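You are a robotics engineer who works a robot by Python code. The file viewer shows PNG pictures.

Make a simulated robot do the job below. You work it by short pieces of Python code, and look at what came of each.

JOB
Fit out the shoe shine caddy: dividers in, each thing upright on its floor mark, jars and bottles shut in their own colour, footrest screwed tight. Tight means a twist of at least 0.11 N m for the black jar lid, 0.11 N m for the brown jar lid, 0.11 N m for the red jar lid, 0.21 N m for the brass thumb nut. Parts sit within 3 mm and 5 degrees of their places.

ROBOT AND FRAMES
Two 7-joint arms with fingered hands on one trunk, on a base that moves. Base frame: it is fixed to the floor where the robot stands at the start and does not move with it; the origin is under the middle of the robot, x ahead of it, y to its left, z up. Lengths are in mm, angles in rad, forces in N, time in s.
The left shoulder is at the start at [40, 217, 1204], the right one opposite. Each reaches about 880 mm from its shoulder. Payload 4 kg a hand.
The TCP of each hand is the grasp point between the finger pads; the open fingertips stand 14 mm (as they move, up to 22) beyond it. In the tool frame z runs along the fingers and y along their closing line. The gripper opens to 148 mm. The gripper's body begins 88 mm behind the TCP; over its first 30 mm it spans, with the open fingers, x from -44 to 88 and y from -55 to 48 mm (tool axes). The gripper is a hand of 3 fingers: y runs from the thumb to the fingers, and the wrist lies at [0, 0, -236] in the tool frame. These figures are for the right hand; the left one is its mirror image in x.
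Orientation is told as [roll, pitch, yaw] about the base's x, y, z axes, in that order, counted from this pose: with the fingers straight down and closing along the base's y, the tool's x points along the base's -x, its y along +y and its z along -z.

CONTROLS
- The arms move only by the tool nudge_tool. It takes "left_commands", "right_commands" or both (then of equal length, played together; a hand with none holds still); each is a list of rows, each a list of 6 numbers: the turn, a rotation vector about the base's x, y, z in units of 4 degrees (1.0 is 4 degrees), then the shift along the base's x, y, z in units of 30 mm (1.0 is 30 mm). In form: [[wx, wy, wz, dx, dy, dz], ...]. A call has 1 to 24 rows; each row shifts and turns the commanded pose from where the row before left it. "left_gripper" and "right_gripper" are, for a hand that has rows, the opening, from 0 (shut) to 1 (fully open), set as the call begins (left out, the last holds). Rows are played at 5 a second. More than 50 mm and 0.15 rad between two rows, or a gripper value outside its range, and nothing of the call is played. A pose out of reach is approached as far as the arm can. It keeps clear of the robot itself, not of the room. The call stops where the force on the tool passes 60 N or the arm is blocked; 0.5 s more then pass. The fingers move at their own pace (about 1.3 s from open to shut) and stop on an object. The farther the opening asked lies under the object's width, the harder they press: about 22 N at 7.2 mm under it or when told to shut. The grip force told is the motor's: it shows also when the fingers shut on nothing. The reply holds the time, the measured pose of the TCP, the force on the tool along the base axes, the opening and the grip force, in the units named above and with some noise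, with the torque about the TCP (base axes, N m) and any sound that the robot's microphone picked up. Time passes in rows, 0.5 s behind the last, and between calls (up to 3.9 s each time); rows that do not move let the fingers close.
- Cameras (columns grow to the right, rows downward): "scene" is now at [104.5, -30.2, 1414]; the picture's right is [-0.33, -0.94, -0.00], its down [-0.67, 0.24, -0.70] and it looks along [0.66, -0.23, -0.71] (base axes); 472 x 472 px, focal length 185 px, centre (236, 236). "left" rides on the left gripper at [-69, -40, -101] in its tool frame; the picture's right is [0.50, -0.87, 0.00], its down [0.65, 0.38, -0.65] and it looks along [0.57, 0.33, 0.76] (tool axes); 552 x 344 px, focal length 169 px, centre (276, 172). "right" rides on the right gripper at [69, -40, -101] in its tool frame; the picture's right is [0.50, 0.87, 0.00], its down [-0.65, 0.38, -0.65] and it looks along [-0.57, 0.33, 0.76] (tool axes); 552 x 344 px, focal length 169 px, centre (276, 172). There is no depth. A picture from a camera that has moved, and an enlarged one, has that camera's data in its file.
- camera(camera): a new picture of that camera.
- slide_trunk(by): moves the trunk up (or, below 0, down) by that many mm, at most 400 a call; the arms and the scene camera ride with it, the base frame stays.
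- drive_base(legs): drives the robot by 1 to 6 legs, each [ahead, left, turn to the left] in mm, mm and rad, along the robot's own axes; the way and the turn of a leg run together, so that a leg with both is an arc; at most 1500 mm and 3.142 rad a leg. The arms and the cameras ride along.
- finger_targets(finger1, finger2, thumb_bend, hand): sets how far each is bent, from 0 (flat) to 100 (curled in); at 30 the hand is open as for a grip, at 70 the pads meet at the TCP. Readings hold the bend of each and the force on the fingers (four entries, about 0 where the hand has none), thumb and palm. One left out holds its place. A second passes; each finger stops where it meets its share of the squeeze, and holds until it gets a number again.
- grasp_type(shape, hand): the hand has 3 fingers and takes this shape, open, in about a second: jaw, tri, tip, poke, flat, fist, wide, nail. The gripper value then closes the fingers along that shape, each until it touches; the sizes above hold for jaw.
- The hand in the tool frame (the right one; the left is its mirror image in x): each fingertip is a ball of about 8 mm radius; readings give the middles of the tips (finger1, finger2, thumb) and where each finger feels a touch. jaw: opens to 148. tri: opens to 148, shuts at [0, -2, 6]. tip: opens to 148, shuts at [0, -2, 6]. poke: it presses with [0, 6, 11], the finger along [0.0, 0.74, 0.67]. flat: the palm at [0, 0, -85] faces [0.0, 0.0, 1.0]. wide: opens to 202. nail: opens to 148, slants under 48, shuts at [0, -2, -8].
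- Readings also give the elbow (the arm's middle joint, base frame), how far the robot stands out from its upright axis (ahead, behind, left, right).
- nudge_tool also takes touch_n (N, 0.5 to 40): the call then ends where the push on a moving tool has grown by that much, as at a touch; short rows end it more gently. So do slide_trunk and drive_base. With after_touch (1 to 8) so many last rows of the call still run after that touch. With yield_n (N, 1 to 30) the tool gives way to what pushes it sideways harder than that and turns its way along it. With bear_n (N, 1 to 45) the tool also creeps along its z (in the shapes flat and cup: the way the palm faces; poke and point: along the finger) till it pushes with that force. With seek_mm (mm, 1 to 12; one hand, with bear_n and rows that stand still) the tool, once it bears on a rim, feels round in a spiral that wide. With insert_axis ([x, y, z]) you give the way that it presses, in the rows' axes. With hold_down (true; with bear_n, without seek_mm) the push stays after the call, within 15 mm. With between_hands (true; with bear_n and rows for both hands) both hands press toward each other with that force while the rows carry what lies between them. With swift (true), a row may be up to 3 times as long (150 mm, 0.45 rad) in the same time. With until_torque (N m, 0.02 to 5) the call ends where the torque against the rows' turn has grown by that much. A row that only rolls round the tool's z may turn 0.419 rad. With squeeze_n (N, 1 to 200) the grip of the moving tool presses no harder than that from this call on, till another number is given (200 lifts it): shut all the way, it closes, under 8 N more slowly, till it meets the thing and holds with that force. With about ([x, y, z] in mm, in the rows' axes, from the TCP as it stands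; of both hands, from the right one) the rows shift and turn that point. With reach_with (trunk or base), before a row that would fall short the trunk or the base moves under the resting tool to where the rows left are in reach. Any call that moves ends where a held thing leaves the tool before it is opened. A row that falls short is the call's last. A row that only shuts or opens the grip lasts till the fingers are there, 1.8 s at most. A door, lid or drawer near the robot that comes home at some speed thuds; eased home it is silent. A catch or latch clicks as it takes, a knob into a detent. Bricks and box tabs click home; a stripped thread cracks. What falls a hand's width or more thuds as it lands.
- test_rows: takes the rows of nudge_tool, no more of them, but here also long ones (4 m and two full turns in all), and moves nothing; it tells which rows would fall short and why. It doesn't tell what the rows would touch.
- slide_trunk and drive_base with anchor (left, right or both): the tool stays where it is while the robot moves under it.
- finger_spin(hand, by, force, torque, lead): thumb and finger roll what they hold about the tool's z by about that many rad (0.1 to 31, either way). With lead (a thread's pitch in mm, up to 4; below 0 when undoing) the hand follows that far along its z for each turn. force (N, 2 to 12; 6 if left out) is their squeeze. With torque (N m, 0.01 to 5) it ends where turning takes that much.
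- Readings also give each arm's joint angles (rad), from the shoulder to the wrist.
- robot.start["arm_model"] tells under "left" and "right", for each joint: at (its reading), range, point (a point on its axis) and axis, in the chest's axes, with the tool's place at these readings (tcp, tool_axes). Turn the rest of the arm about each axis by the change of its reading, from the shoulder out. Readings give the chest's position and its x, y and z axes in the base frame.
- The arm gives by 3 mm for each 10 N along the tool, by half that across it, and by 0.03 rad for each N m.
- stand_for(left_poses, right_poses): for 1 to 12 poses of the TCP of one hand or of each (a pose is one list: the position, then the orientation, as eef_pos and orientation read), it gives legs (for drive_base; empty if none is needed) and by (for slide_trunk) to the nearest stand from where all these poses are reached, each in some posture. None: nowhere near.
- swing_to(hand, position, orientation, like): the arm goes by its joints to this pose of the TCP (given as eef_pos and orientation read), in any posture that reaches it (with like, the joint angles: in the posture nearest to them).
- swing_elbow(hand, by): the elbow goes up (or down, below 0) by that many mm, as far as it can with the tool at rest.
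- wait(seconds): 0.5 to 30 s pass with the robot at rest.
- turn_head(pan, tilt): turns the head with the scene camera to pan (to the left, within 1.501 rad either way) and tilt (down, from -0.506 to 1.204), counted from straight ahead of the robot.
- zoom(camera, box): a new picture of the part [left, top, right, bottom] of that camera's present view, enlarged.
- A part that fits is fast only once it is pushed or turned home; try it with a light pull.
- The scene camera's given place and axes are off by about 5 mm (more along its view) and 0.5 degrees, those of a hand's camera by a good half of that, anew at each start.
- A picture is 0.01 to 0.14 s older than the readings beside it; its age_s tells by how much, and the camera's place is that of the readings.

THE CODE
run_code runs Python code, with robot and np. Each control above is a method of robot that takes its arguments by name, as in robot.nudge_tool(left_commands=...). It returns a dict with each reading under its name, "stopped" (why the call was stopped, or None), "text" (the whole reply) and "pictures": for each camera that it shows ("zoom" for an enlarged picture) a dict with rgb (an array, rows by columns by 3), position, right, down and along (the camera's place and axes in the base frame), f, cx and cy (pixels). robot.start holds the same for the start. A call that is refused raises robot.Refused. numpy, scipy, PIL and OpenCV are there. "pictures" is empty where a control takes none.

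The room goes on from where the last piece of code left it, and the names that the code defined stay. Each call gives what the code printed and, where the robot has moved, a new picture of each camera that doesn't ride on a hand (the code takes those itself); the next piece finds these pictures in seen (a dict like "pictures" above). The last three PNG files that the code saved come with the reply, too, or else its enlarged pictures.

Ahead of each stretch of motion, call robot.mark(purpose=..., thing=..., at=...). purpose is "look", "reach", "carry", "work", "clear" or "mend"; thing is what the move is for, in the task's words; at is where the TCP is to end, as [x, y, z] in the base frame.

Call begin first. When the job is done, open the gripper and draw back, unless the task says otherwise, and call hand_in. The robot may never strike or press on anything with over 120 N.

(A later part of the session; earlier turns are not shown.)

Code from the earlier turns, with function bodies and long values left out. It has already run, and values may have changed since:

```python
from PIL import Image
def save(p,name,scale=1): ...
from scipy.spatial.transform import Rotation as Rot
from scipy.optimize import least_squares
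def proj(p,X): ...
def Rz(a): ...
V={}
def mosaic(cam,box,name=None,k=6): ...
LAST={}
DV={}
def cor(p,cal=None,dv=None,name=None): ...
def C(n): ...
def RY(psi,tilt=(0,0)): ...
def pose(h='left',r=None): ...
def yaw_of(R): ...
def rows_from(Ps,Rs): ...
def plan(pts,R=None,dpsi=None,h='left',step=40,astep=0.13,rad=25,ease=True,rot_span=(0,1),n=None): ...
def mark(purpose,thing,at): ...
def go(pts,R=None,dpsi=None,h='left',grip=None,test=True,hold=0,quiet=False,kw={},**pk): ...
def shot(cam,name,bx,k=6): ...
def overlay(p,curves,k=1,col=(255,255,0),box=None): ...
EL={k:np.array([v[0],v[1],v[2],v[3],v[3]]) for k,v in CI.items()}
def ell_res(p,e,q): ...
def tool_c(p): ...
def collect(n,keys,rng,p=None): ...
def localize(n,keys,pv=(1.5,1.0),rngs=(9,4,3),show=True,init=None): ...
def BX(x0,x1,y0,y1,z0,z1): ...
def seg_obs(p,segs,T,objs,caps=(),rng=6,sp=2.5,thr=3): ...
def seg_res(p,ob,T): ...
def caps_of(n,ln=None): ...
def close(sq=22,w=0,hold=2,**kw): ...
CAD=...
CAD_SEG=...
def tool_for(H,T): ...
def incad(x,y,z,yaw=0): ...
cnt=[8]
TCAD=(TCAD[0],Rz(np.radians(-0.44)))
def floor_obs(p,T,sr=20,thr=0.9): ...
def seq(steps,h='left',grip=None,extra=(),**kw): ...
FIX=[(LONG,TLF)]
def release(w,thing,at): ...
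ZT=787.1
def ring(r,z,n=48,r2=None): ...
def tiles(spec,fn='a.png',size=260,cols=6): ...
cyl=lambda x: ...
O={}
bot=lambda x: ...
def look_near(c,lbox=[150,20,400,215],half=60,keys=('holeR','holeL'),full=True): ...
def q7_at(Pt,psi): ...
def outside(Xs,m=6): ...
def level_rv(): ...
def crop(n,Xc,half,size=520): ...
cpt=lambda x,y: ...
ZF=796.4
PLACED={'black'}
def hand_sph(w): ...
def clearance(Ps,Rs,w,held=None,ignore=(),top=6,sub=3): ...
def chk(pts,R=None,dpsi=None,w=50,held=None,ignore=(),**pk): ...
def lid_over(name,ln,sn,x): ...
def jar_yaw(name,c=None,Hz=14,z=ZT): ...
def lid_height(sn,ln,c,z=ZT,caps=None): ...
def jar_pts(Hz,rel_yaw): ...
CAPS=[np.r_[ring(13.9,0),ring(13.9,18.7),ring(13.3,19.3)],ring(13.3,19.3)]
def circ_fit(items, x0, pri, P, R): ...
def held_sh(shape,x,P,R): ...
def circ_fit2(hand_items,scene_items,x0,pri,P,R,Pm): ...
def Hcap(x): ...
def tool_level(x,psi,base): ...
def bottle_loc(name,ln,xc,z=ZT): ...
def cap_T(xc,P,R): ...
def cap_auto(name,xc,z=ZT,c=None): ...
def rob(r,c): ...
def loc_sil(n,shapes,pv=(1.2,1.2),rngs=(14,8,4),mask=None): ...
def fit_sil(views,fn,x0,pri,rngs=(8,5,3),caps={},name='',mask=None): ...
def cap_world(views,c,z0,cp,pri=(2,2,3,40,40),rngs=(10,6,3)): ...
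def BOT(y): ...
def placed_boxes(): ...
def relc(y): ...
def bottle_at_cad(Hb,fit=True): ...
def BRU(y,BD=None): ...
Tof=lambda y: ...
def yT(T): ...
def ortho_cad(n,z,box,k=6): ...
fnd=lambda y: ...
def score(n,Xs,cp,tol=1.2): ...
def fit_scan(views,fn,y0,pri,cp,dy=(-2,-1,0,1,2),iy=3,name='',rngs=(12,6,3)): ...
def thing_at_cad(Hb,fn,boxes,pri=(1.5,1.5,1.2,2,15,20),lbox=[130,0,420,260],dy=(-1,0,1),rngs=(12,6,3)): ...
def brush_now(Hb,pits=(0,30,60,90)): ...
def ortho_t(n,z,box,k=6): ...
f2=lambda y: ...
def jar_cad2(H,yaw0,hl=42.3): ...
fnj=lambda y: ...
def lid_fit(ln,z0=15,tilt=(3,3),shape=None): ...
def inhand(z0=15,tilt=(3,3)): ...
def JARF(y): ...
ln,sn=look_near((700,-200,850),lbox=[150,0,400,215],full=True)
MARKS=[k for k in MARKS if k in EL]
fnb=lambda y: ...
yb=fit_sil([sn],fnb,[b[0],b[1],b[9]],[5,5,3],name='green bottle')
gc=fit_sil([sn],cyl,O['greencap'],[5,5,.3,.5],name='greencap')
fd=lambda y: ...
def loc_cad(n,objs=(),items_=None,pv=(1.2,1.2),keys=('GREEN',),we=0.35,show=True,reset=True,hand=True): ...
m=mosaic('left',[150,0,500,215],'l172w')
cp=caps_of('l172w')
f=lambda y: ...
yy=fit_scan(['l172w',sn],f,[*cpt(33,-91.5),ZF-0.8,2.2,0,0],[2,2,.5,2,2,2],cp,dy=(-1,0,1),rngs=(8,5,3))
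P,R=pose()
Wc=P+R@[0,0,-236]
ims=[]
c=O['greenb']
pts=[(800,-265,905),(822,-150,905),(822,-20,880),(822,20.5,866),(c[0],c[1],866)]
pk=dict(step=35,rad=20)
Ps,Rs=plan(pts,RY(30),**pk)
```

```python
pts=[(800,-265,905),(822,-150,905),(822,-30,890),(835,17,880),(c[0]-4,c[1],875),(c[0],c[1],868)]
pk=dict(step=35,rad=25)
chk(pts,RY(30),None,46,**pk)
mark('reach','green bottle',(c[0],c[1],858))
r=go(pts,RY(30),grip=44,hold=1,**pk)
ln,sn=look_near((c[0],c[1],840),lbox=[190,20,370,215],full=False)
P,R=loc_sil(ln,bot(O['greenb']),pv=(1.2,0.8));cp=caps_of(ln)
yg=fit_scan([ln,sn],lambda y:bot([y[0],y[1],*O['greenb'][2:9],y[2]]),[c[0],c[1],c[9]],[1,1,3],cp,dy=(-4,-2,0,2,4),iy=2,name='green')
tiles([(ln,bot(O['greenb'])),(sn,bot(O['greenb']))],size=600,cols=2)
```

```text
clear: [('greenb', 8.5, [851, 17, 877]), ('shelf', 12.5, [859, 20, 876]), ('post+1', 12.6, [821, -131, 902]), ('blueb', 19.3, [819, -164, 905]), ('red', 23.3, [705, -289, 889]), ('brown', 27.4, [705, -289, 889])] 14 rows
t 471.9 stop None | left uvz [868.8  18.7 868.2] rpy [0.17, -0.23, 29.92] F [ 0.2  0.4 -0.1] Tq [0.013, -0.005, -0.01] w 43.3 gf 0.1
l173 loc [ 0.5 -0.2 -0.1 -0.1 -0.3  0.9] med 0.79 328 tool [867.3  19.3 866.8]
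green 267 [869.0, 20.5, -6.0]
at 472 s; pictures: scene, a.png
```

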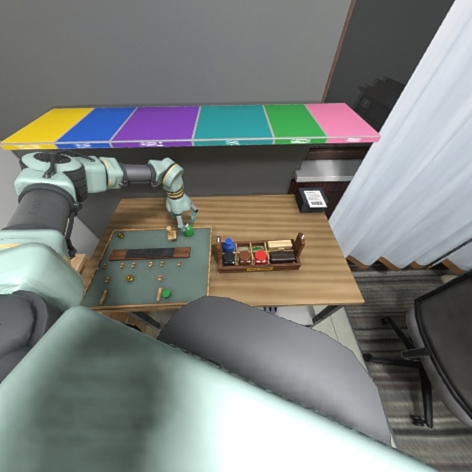

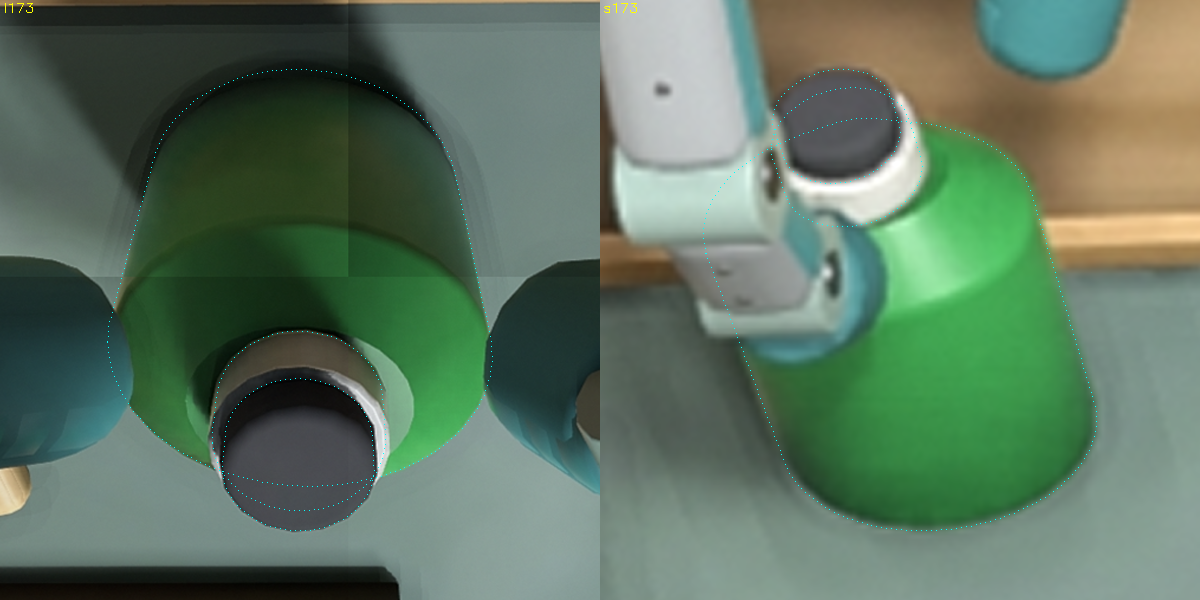

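```python
c=O['greenb'];psi=c[9]+30;G=np.r_[c[:2],ZT+51]+Rz(np.radians(c[9]))@[2.2,0,0];print(G,G-P)
clearance([P,G],[R,RY(psi)],52,top=4)
Hb=(RY(psi).T@(np.r_[c[:2],ZT]-G),RY(psi).T@Rz(np.radians(c[9])))
Pe,Re=tool_for(Hb,incad(30.75,-4.5,0,180));print(Pe,yaw_of(Re),q7_at(Pe,yaw_of(Re)%360))
clearance([Pe],[Re],50,ignore=('greenb',))
```

```text
[871.2  20.2 838.1] [  3.8   1.  -28.7]
clear: [('greenb', 3.8, [871, 20, 838]), ('shelf', 17.9, [867, 19, 867]), ('daub', 28.7, [871, 20, 838]), ('rim', 32.3, [871, 20, 838])] 1 rows
[ 755.3 -287.5  847.4] -149.42674592222704 ([1.18, 0.34, -1.49, 1.34, -2.44, 1.72, 2.98], np.float64(0.0))
clear: [('pale', -1.1, [755, -287, 847]), ('dark', 5.0, [755, -287, 847]), ('brown', 5.0, [755, -287, 847]), ('caddy', 6.5, [755, -287, 847]), ('red', 9.9, [755, -287, 847]), ('tabs', 13.6, [755, -287, 847])] 0 rows
at 472 s; pictures: none, as the robot has not moved
```

```python
d=G-P
r=seq([(d[0]*.6,d[1]*.5,-4,0,0,-3),(d[0]*.3,d[1]*.4,-6,0,0,-3.2),(0,0,-7),(0,0,-7),(0,0,d[2]+24-0.5)],grip=53,touch_n=3,extra=('left_touch',))
r=close(15,hold=2);print(r['left_touch'])
BP=O['greenb'][2:9].copy()
def BOT0(y):
    Rt=Rot.from_rotvec([y[4]/1000,y[5]/1000,0]).as_matrix()@Rz(np.radians(y[3]));return [(X-[0,0,ZT])@Rt.T+y[:3] for X in bot([0,0,*BP,0])]
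mark('carry','green bottle',Pe)
r=seq([(0,0,3),(-1,0,6),(-3,-1,7),(0,0,0)],extra=('left_touch','left_finger forces'))
ln,sn=look_near((c[0],c[1],840),lbox=[170,20,390,260],full=False);P,R=tool_c(C(ln));cp=caps_of(ln)
y=fit_scan([ln,sn],BOT0,yT((P+R@Hb[0],R@Hb[1])),[2,2,2,3,30,30],cp,dy=(-3,0,3),name='green',rngs=(20,12,6,3));print(R.T@(y[:3]-P))
tiles([(ln,BOT0(y)),(sn,BOT0(y))],size=600,cols=2)
```

```text
t 473.6 stop None | left uvz [872.4  21.5 839.4] rpy [0.34, -0.11, 23.79] F [-0.1  1.4  0.3] Tq [0.001, 0.022, -0.02] w 52.4 gf 0.1
    left_touch None
t 474.8 stop None | left uvz [872.3  21.7 838.9] rpy [0.34, -0.11, 23.79] F [-0.4 -0.7  0. ] Tq [-0.032, -0.003, 0.0] w 36.2 gf 10.4
    left_fingertips [[-21.9, 13.3, 5.9], [24.2, 15.6, 6.2], [-0.1, -26.6, 6.2]]
    left_finger forces [8.1, 10.7, 0.1, 0.0, 9.9, 0.0]
    left_bend [61.0, 59.0, 60.0]
[[-16.4, 12.3, 5.6], [20.4, 12.7, 5.8], [2.4, -21.0, 5.8]]
t 476.0 stop None | left uvz [868.   19.4 853.6] rpy [0.34, -0.11, 23.79] F [-0.8  0.5 -0.4] Tq [0.038, 0.038, 0.03] w 35.8 gf 15.0
    left_touch [[-15.3, 12.5, 5.7], [20.4, 12.0, 6.2], [1.7, -21.1, 5.9]]
    left_finger forces [11.6, 15.1, 0.0, 0.0, 13.5, 0.0]
green 248 [864.3, 20.9, 803.4, -3.6, 18.3, -0.9]
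[ 2.8  1.4 50.4]
at 476 s; pictures: scene, a.png
```

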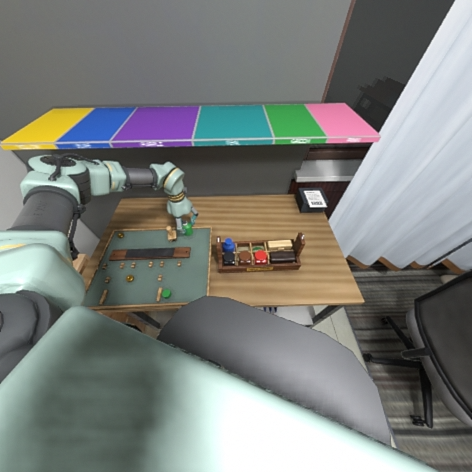

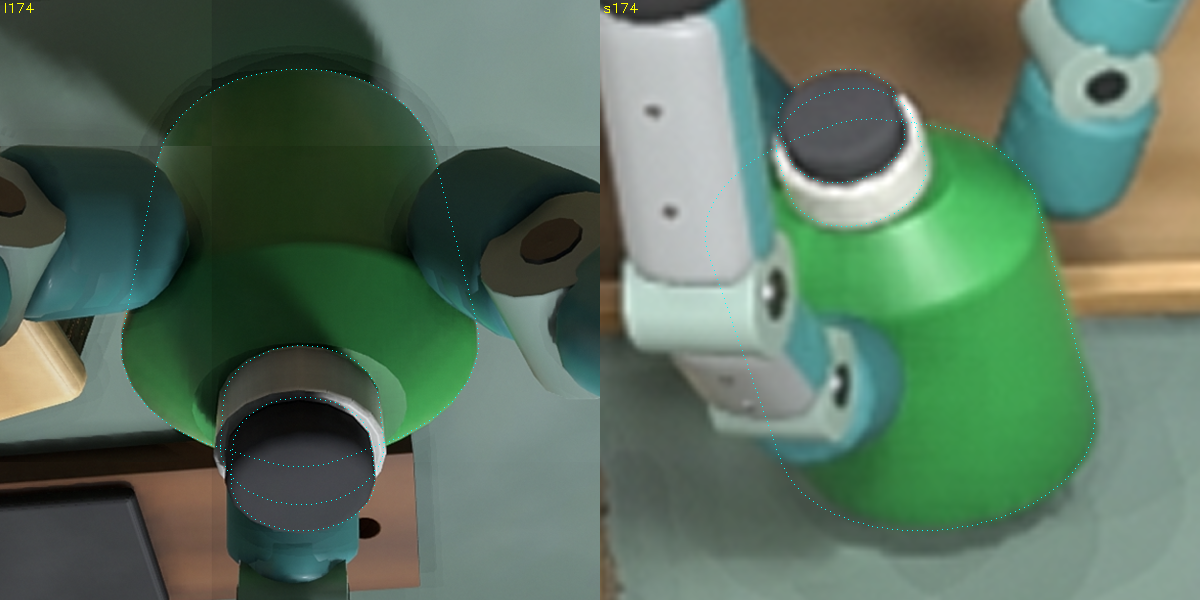

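```python
y[3]=-4.5;y[4]=10;Tn=Tof(y);Hb=(R.T@(Tn[0]-P),R.T@Tn[1]);held=(np.concatenate(BOT0(y))[::2]-P)@R
Pg,Rg=tool_for(Hb,incad(30.75,-4.5,42,180));dp=(yaw_of(Rg)-yaw_of(R))%360;print(Pg,dp)
pts=[(828,8,868),(820,-60,895),(826,-150,900),(812,-265,896),(775,-287,892),Pg]
pk=dict(step=35,rad=25,astep=0.149,rot_span=(0.0,1.0))
chk(pts,Rg,dp,40,held=held,ignore=('greenb',),**pk)
Ps,Rs=plan(pts,Rg,dp,**pk);print(robot.test_rows(left_commands=rows_from(Ps,Rs)[:24])['text'])
```

```text
[ 754.4 -287.7  888.9] 185.07432067672235
clear: [('red', 12.8, [754, -288, 889]), ('caddy', 13.0, [754, -288, 889]), ('pale', 13.7, [757, -288, 889]), ('rim', 14.5, [868, 19, 854]), ('shelf', 19.1, [825, -137, 899]), ('daub', 20.2, [845, 12, 862])] 24 rows
every row is in reach
left fingertips at the last pose, as now bent (base frame): [[562.0, -575.0, 885.0], [607.0, -573.0, 884.0], [579.0, -535.0, 885.0]]
at 476 s; pictures: scene
```

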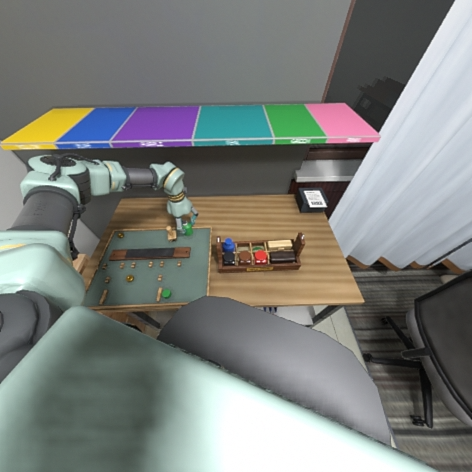

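```python
r=go(pts,Rg,dp,**pk);print(r['left_joint angles'],r['left_touch'])
GB=[BX(-19.5,19.5,-24.5,24.5,0,56),BX(-10,10,-10,10,56,74)]
y,P,R,ln,sn=thing_at_cad(Hb,BOT0,GB,pri=(1.5,1.5,1.2,2,12,12),lbox=[150,0,400,260],dy=(-3,0,3))
```

```text
t 481.5 stop None | left uvz [ 753.8 -287.4  890.3] rpy [-0.17, -0.11, -151.54] F [-0.3 -0.  -1.5] Tq [-0.02, -0.03, -0.02] w 35.6 gf 14.9
[1.265, 0.374, -1.497, 1.45, -2.414, 1.808, 2.971] [[-16.0, 11.2, 6.2], [20.8, 12.2, 6.4], [1.9, -20.9, 5.3]]
no features
l175 [(44, 0.14), (223, 1.62)] [ 0.1  0.2  0.2  0.5 -1.3 -0.2]
by hand pose [  30.1   -5.3   42.4 -180.3   -0.1    0.3]
 264 [757.2, -287.6, 838.7, -179.7, 3.3, 9.9]
fit [  30.5   -4.6   42.3 -180.2    0.2    0.6]
at 481 s; pictures: scene, a.png
```

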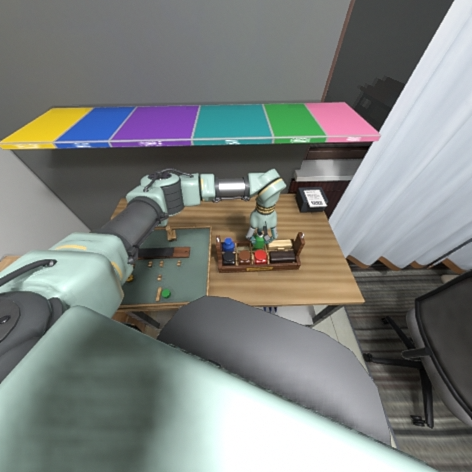

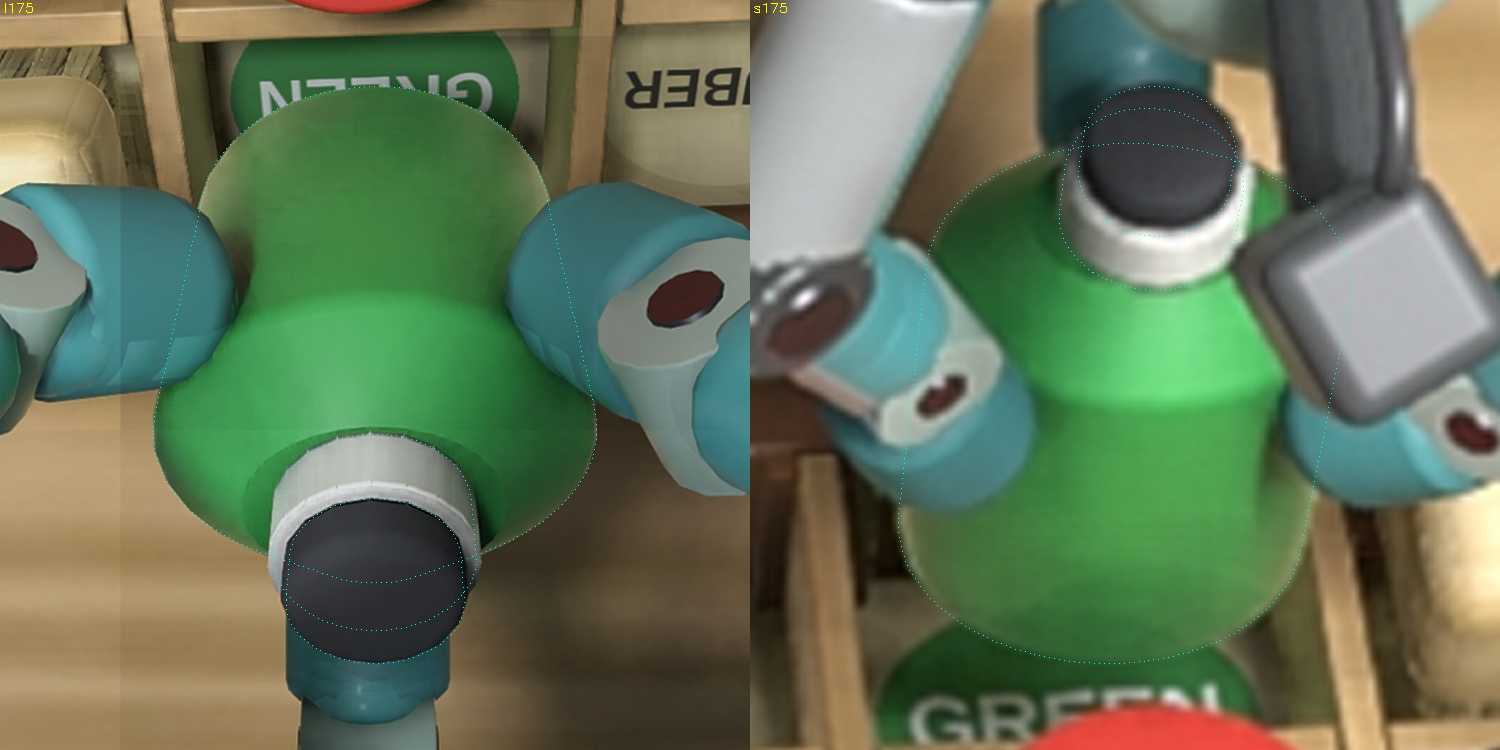

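```python
Tn=Tof(y);Hb=(R.T@(Tn[0]-P),R.T@Tn[1])
r=seq([(0.2,0.1,-4),(0,0,-8),(0,0,-9),(0,0,-9),(0,0,-7)],touch_n=3,extra=('left_touch',))
y,P,R,ln,sn=thing_at_cad(Hb,BOT0,GB,pri=(1,1,1,2,5,5),lbox=[150,0,400,260],dy=(0,),rngs=(8,4))
```

```text
t 484.6 stop None | left uvz [ 754.6 -286.4  853.1] rpy [-0.4, -0.11, -151.59] F [ 0.2  0.1 -0.2] Tq [-0.018, -0.008, 0.03] w 35.7 gf 14.9
    left_touch [[-16.6, 11.2, 5.1], [19.8, 12.2, 5.9], [2.6, -20.1, 6.0]]
no features
l176 [(40, 0.09), (162, 1.53)] [ 0.8  0.8 -0.1 -1.2  0.6 -0.1]
by hand pose [  30.3   -3.9    6.1 -180.3    0.4    0.7]
 185 [757.2, -286.9, 802.7, -179.8, 11.6, 8.3]
fit [  30.4   -3.9    6.2 -180.4    0.7    0.5]
at 485 s; pictures: scene, a.png
```

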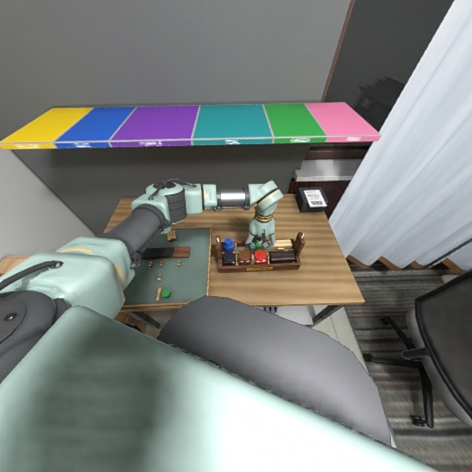

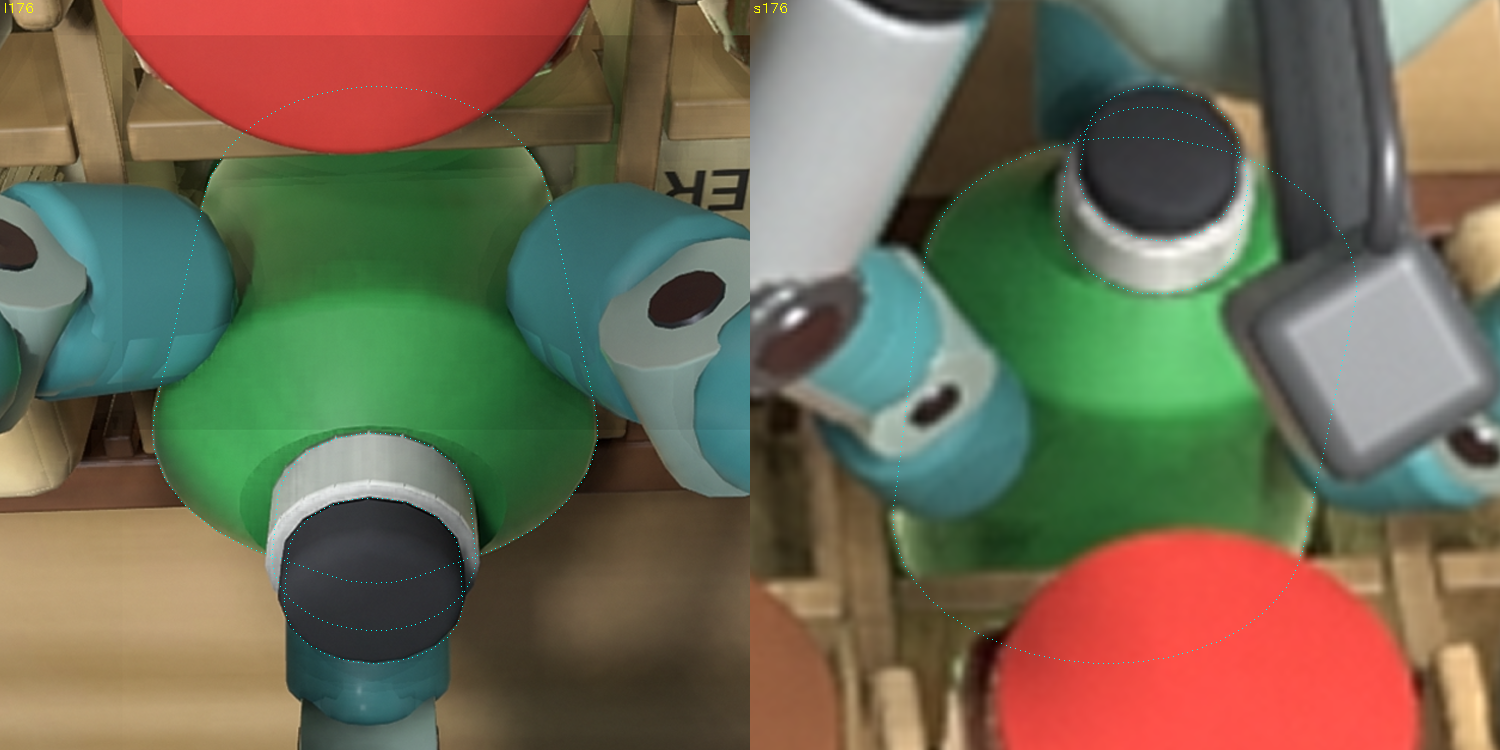

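```python
r=seq([(0.2,-0.3,-2.5),(0,0,-2),(0,0,-1.2),(0,0,-1),(0,0,-1),(0,0,-1)],touch_n=2.5,extra=('left_touch',))
release(47,'green bottle',(755,-287,895))
r=seq([(0,0,4),(0,0,9),(0,0,14),(0,0,14),(0,0,8)],extra=('left_finger forces',))
PLACED.add('greenb');EL.pop('GREEN',None);MARKS=[k for k in MARKS if k in EL]
ln,sn=look_near((700,-200,850),lbox=[150,0,400,215],full=True);localize(sn,('holeR','holeL'))
loc_cad(ln,FIX+placed_boxes(),keys=());cp=caps_of(ln)
yg=fit_scan([ln,sn],BOT0,[*cpt(30.75,-4.5),ZF,0.6,0,0],[2,2,.3,2,2,2],cp,dy=(-3,0,3),rngs=(12,6,3));print(relc(yg))
tiles([(ln,BOT0(yg)),(sn,BOT0(yg))],size=500,cols=2)
Image.fromarray(np.hstack([ortho_t('s172',z,(545,640,30,110)) for z in(787.1,797)])).save('b.png')
```

```text
t 486.6 stop stopped in row 6 (left hand): the force on the tool changed by as much as was asked; the commanded pose now lies on the row's line, as far along as the tool got | left uvz [ 754.8 -288.9  847.7] rpy [-0.4, 0.0, -151.59] F [0.1 0.2 1. ] Tq [0.016, -0.037, 0.0] w 36.1 gf 15.0
    left_touch [[-15.8, 11.6, 6.4], [19.8, 12.8, 5.9], [1.8, -19.9, 5.4]]
released: w 46.0 gf 0.1 max finger force 0.0 F [-0.9, -0.8, -0.5]
t 489.4 stop None | left uvz [ 753.8 -286.6  897.1] rpy [-0.4, -0.11, -151.59] F [ 0.7 -0.1  0.5] Tq [0.006, -0.041, 0.0] w 46.7 gf 0.1
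    left_finger forces [0.0, 0.0, 0.0, 0.0, 0.0, 0.1]
s177 {'holeR': 24} rms 0.55 [-0.1 -0.1 -0.  -0.   0.1 -0.1]
l177 [(38, 0.06), (210, 0.86)] [ 1.1  0.2 -0.1  0.5 -0.8  0.7]
 289 [759.0, -287.9, 796.7, 0.4, 5.5, -3.9]
[32.2 -4.9  0.2 -0.2  0.3 -0.2]
at 489 s; pictures: scene, a.png, b.png
```

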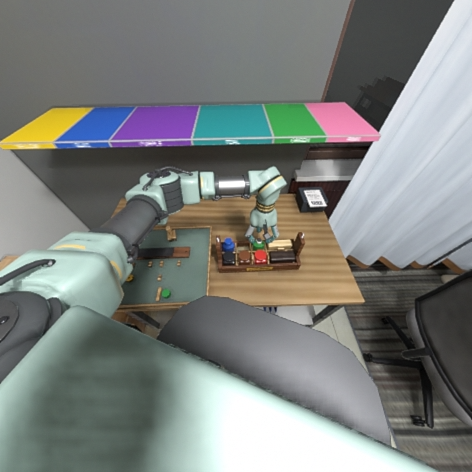

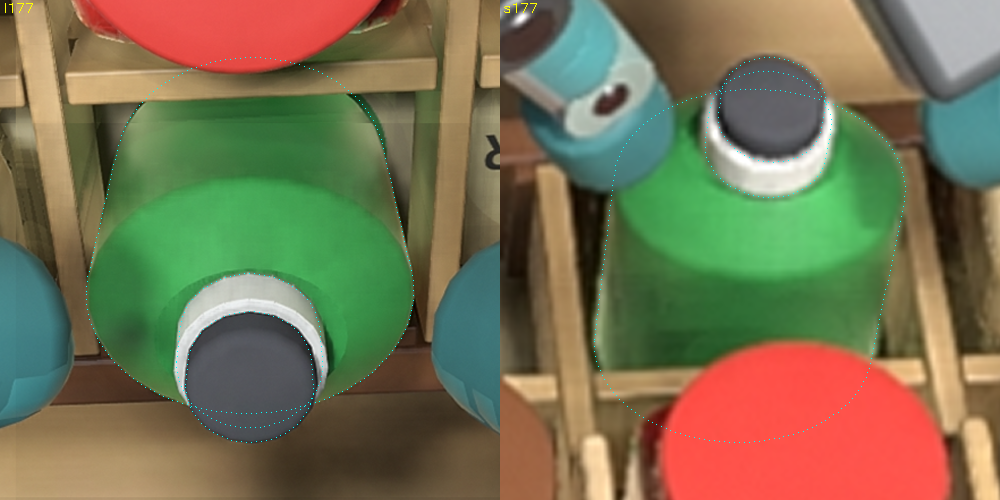

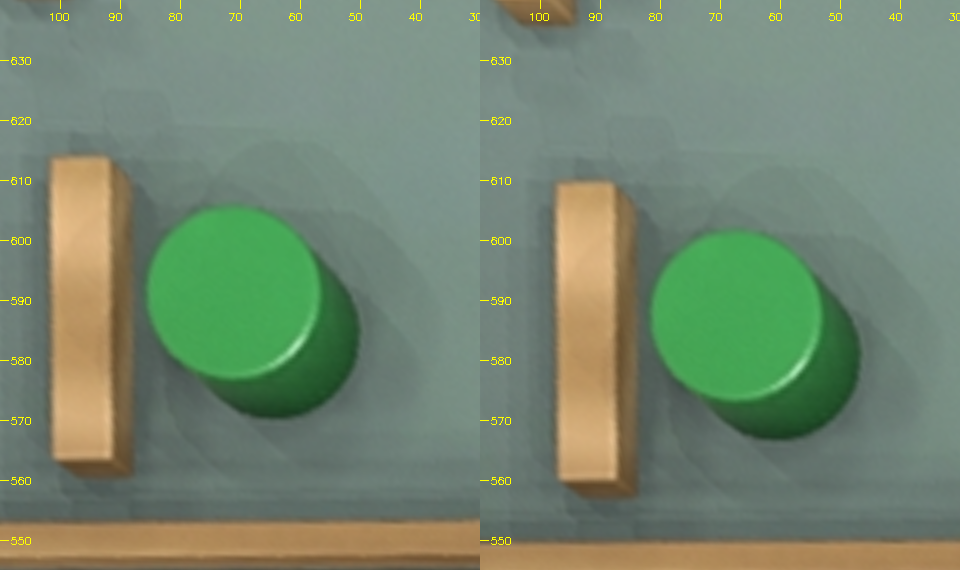

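```python
O['greenb_cad']=yg.copy();c=O['greencap']
pts=[(690,-275,905),(625,-185,905),(600,-20,875),(584.5,58,845),(c[0],c[1],828)]
pk=dict(step=40,rad=35,astep=0.13)
chk(pts,RY(120),None,46,**pk);clearance([np.array([c[0],c[1],805.5])],[RY(120)],35,top=3)
mark('reach','green cap',(c[0],c[1],805.5))
r=go(pts,RY(120),grip=35,hold=1,**pk)
ln,sn=look_near((c[0],c[1],800),lbox=[190,40,370,215],full=False)
P,R=loc_sil(ln,cyl(O['greencap']),pv=(1.2,0.6));print(level_rv())
tiles([(ln,cyl(O['greencap'])),(sn,cyl(O['greencap']))],fn='b.png',size=400,cols=2);save(V[ln],'a.png',0.6)
```

```text
clear: [('bars', 13.8, [584, 64, 828]), ('greencap', 14.4, [584, 64, 828]), ('greenb', 14.5, [740, -284, 899]), ('rim', 22.6, [584, 64, 828]), ('red', 33.4, [740, -284, 899]), ('brown', 35.2, [731, -282, 900])] 14 rows
clear: [('bars', -2.5, [584, 64, 806]), ('greencap', 2.5, [584, 64, 806]), ('rim', 4.3, [584, 64, 806])] 0 rows
t 493.4 stop None | left uvz [585.3  63.5 827.2] rpy [0.29, 0.11, 120.22] F [ 0.4 -0.5  0.6] Tq [0.004, -0.009, 0.02] w 35.0 gf 0.0
l178 loc [ 0.1 -0.3 -0.  -0.5 -0.5  1. ] med 0.64 150 tool [585.2  63.3 826.5]
[ 0.2 -0.2  0. ]
at 493 s; pictures: scene, b.png, a.png
```

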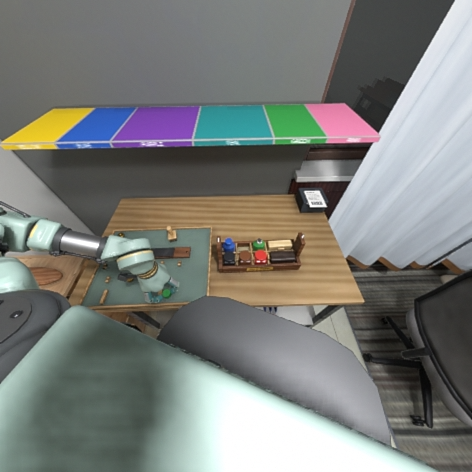

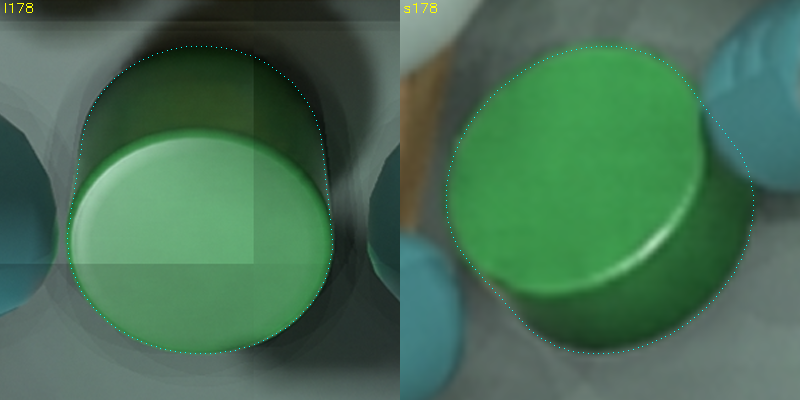

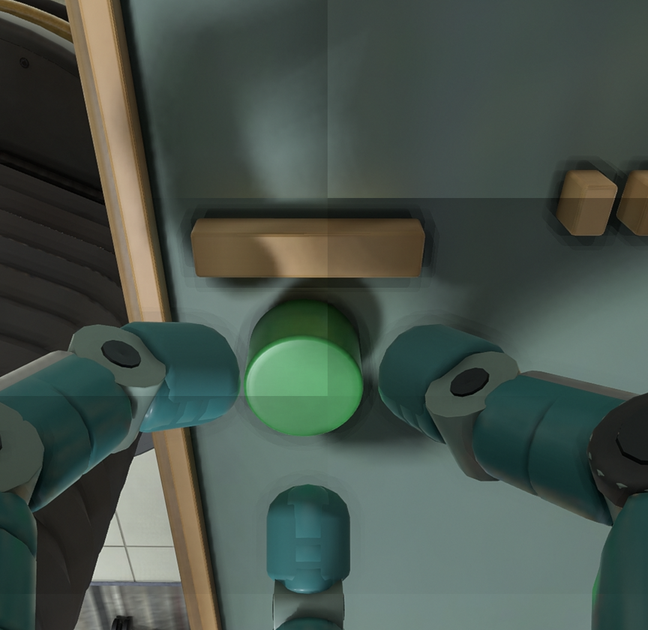

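```python
r=seq([(-0.9,0.5,-6,0.15,-0.15,0),(0,0,-8),(0,0,-4.5),(0,0,-2.5)],touch_n=2.5,extra=('left_touch',))
assert not r['left_touch'] or not any(r['left_touch'])
r=close(18,hold=2);print(r['left_touch'])
cnt[0]+=1;ln='l%d'%cnt[0];m=mosaic('left',[225,95,327,200],ln);m['state']=dict(LAST)
xc=lid_fit(ln,17.5,(25,25),CAPS)
```

```text
t 494.8 stop None | left uvz [584.2  63.4 805.6] rpy [-0.34, -0.11, 120.33] F [0.1 0.9 0.8] Tq [0.011, 0.026, 0.0] w 35.0 gf 0.0
    left_touch None
Traceback (most recent call last):
  File "code252", line 2, in <module>
    assert not r['left_touch'] or not any(r['left_touch'])
               ~^^^^^^^^^^^^^^
KeyError: 'left_touch'
at 495 s; pictures: scene
```

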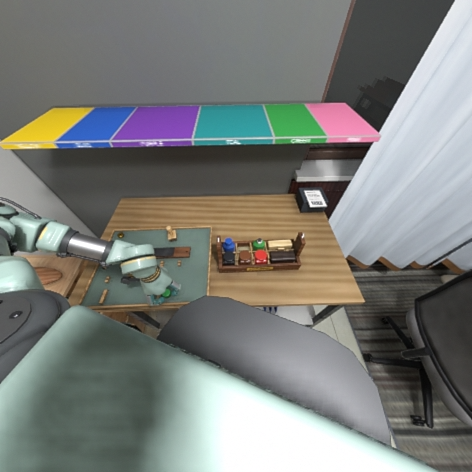

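```python
r=close(18,hold=2);print(r.get('left_touch'))
cnt[0]+=1;ln='l%d'%cnt[0];m=mosaic('left',[225,95,327,200],ln);m['state']=dict(LAST)
xc=lid_fit(ln,17.5,(25,25),CAPS)
```

```text
t 496.1 stop None | left uvz [584.   63.4 805.4] rpy [-0.34, -0.11, 120.33] F [ 0.8 -0.5 -0.6] Tq [-0.004, 0.009, 0.0] w 24.7 gf 12.9
    left_fingertips [[-15.6, 10.2, 5.4], [16.9, 10.2, 5.0], [0.2, -19.8, 4.5]]
    left_finger forces [12.4, 11.2, 0.0, 0.0, 12.4, 0.1]
    left_bend [64.0, 64.0, 63.0]
[[-11.9, 7.1, 5.2], [12.2, 7.6, 4.9], [-0.2, -14.5, 5.4]]
in hand 115 [ -0.4  -0.6  16.6 -19.    9.7]
at 496 s; pictures: scene, a.png
```

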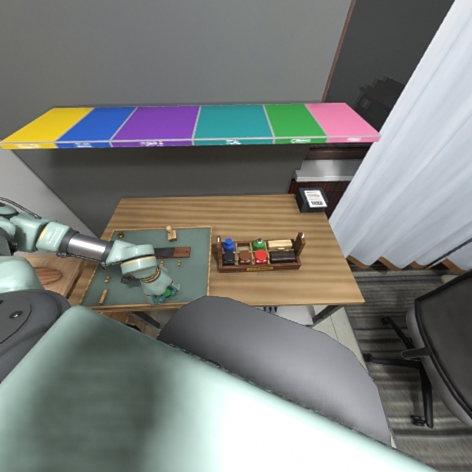

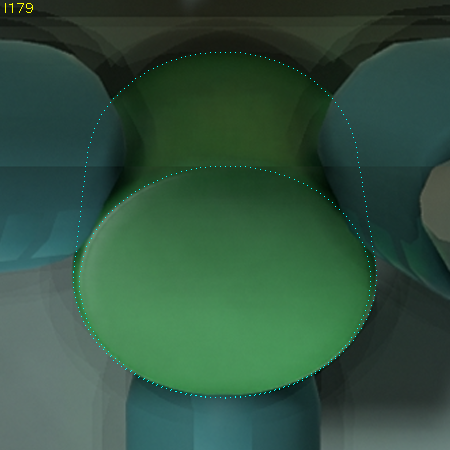

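```python
xc=np.array([0,-0.3,17,0,0]);gb=O['greenb_cad'];Pg,Rg=tool_level(xc,120,(gb[0],gb[1],ZF+73.3+6))
held=np.r_[ring(14,17),ring(14,0)]
pts=[(586,62,835),(602,-20,880),(625,-185,905),(700,-280,905),Pg+[-12,0,3],Pg]
pk=dict(step=40,rad=30)
chk(pts,Rg,None,26,held=held,ignore=('greencap','bars','rim'),**pk)
mark('carry','green cap',Pg-[0,0,18])
r=go(pts,Rg,hold=1,**pk)
def cap_over(gb,xc,tilt=(15,15)):
    ln,sn=look_near((gb[0],gb[1],860),lbox=[190,40,370,215],full=False);xc=lid_fit(ln,xc[2],tilt,CAPS)
    P,R=tool_c(C(ln));held=held_sh(CAPS,xc,P,R)[:1];B=BOT0(gb)
    up=[np.concatenate([X[X[:,2]>gb[2]+45] for X in B[:1]]),B[1]]
    occ=outside(held,5)
    # only the shoulder's outline and the neck, which nothing hides
    P,R=loc_sil(ln,B[:2],pv=(1.2,0.8),rngs=(14,8,4),mask=occ);cp=caps_of(ln)
    y=fit_sil([sn],lambda y:held_sh(CAPS[:1],xc,P+y,R),[0,0,0],[1,1,.3],rngs=(8,5,3),caps={sn:cp},name='scene offset')
    print('cap base rel. bottle',P+R@xc[:3]-gb[:3],'axis',-R@Hcap(xc)[1][:,2]*57.3)
    tiles([(ln,held_sh(CAPS,xc,P,R)+B),(sn,held_sh(CAPS,xc,P,R)+B)],size=750,cols=2);return xc,P,R,ln,sn
xc,P,R,ln,sn=cap_over(gb,xc)
```

```text
clear: [('greenb', 6.4, [759, -288, 893]), ('red', 28.2, [744, -287, 896]), ('post+1', 30.9, [628, -179, 903]), ('brown', 35.9, [695, -268, 904]), ('pale', 38.2, [759, -288, 893]), ('tabs', 44.1, [725, -284, 900])] 14 rows
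t 500.0 stop None | left uvz [ 759.2 -288.7  895.3] rpy [0.17, 0.4, 119.76] F [0.2 0.2 0. ] Tq [-0.009, -0.004, -0.01] w 24.9 gf 12.7
in hand 124 [-0.6 -1.3 16.5 -0.1 25.8]
l180 loc [ 0.3 -0.4 -0.2 -0.7 -0.2 -0.5] med 0.62 177 tool [ 758.6 -289.2  894.8]
scene offset [-0.8, -1.1, -0.0] med 0.31 14
cap base rel. bottle [ 0.3 -0.3 81.7] axis [-0.6  1.6 57.3]
at 500 s; pictures: scene, a.png
```

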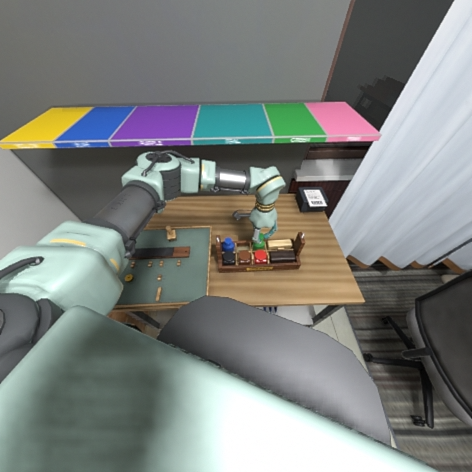

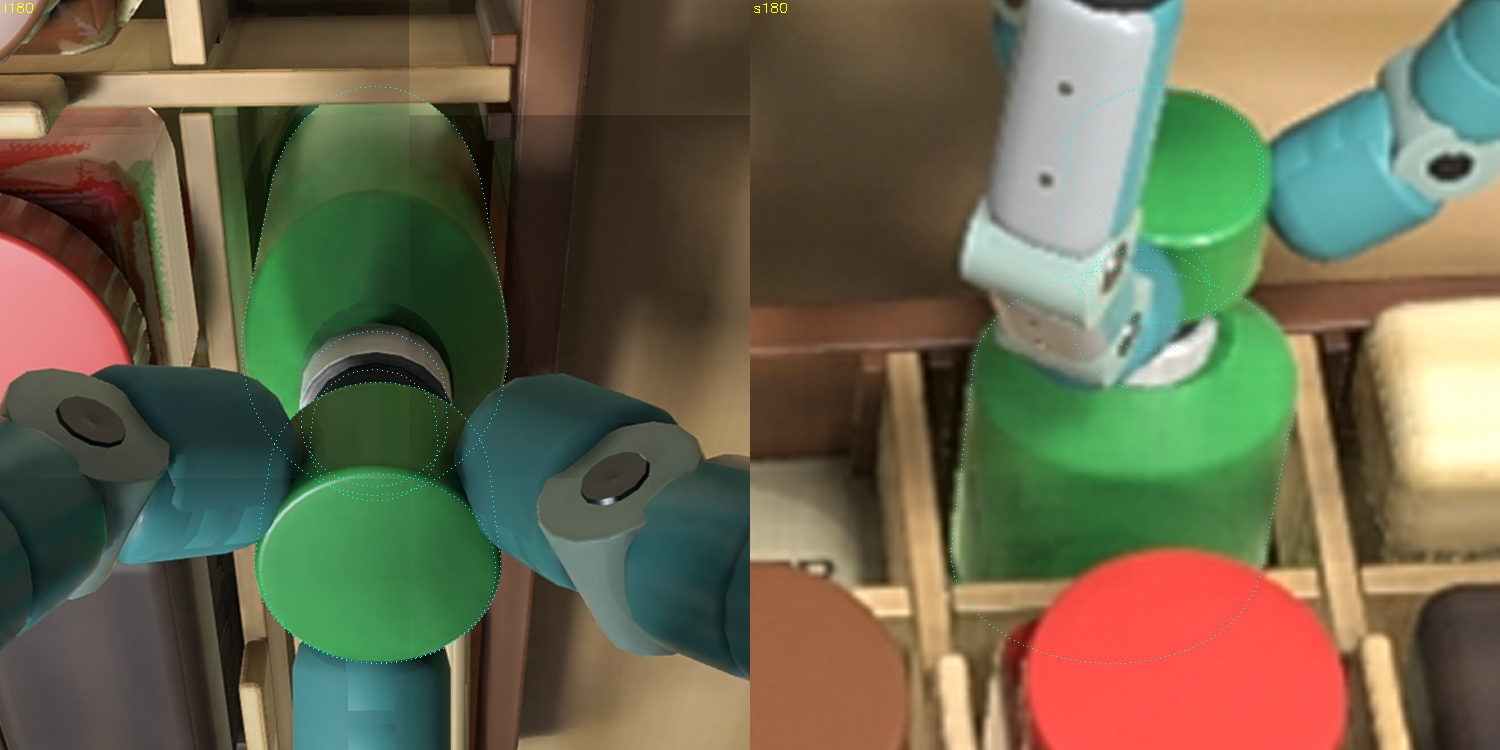

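```python
import inspect
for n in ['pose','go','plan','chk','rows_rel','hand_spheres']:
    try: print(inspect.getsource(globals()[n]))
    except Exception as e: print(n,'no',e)
print(pose()[0], yaw_of(pose()[1]), gb, xc)
xc2,Pm,Rm,ln,sn=cap_over(gb,xc)
```

```text
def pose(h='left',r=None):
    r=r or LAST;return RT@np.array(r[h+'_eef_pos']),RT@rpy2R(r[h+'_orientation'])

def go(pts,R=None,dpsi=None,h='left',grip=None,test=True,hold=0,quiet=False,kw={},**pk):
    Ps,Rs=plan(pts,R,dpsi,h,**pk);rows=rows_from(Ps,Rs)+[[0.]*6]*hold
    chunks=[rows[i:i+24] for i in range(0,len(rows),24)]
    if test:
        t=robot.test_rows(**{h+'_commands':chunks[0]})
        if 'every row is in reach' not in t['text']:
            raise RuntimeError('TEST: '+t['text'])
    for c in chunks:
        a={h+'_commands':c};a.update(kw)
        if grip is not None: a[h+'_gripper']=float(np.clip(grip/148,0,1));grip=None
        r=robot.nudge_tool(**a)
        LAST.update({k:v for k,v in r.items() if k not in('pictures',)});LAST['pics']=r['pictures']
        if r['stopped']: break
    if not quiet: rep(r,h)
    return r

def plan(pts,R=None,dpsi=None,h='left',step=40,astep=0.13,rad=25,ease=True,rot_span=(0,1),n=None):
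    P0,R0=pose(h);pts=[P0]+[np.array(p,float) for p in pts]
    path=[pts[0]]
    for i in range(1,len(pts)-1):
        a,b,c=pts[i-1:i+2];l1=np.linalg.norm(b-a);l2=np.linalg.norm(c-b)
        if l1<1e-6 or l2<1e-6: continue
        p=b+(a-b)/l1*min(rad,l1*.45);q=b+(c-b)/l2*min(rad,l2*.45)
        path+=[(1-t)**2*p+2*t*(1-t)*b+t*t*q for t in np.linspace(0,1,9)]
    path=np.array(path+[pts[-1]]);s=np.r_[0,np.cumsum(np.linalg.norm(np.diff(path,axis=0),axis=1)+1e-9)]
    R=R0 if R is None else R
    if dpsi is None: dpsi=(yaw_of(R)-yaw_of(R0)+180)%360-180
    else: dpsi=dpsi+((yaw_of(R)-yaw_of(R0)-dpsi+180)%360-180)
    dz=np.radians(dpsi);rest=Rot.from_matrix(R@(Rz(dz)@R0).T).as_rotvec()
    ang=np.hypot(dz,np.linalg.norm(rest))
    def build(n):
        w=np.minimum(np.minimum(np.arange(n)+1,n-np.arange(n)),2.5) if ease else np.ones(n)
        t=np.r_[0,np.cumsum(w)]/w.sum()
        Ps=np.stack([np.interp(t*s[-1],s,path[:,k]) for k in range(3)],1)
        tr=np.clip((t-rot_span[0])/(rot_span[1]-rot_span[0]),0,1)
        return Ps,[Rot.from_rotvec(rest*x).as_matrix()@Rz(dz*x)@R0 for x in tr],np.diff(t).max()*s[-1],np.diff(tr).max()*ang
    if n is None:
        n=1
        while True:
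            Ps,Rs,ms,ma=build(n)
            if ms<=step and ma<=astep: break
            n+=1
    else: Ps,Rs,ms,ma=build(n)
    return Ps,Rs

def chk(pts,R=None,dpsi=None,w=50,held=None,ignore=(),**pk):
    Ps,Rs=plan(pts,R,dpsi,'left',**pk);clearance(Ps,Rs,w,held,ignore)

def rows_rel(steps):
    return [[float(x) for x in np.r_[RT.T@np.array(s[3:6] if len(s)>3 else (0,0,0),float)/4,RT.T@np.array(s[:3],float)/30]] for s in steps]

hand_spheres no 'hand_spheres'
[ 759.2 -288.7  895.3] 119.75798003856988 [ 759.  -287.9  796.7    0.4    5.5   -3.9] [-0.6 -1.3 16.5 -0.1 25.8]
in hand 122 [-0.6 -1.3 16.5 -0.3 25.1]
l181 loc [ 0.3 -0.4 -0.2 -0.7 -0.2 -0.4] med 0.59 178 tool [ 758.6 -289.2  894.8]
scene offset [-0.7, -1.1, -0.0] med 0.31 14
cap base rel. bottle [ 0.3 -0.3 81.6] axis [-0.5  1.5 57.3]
at 500 s; pictures: a.png
```

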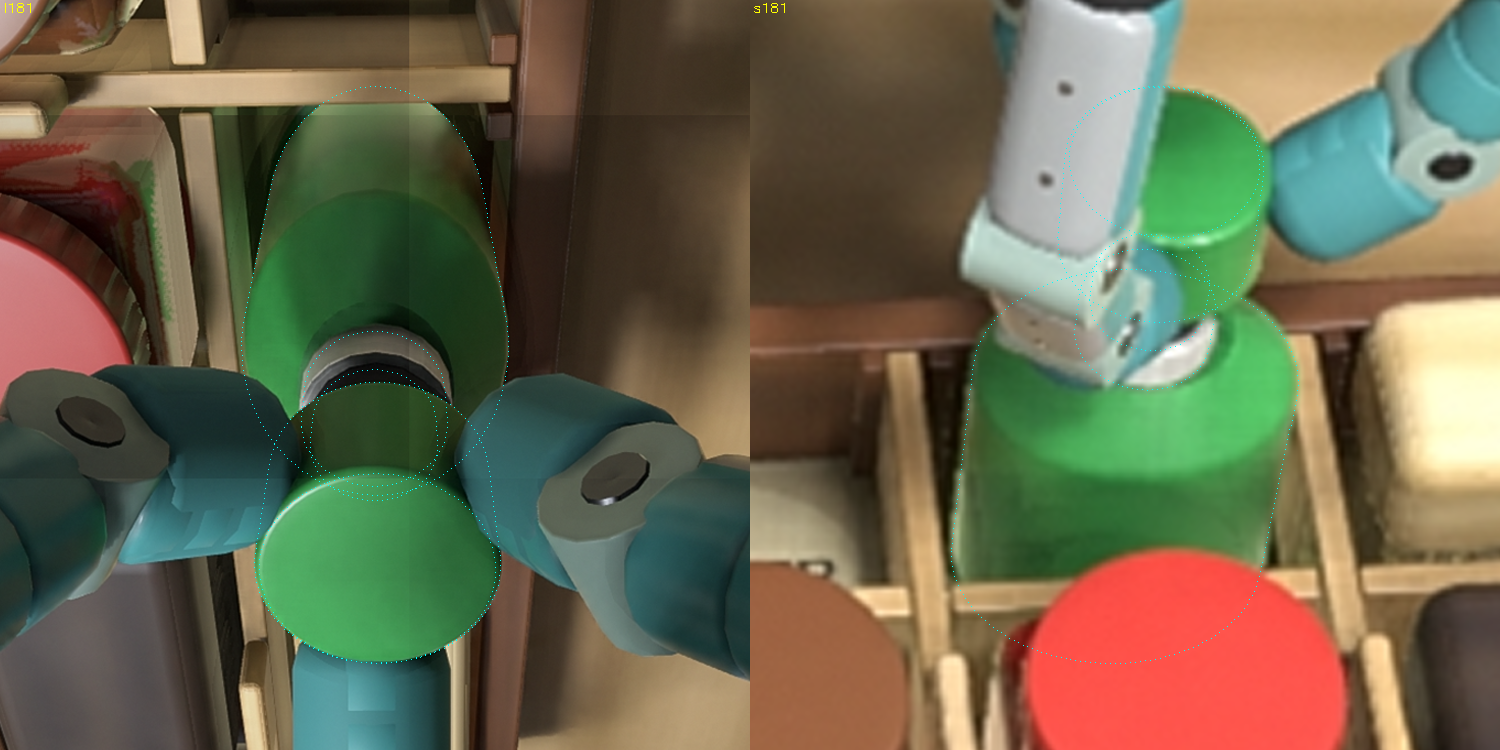

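```python
mark('carry','green cap',(759,-288,874))
r=seq([(0.1,0.5,-3.5),(0,0.5,-3),(0,0,0),(0,0,0)],touch_n=3)
xc2,Pm,Rm,ln,sn=cap_over(gb,xc)
```

```text
t 501.0 stop None | left uvz [ 759.  -287.4  886.9] rpy [0.17, 0.4, 119.76] F [-0.6  0.5 -0.2] Tq [0.032, 0.003, 0.03] w 24.9 gf 12.5
in hand 124 [-0.5 -1.2 16.6 -3.2 28.7]
l182 loc [ 0.3 -0.6 -0.1 -1.7 -0.1 -0.4] med 0.52 154 tool [ 759.  -287.2  887.6]
scene offset [-0.7, -0.9, -0.0] med 0.16 15
cap base rel. bottle [ 0.7  1.5 74.4] axis [-0.5  1.8 57.3]
at 501 s; pictures: scene, a.png
```

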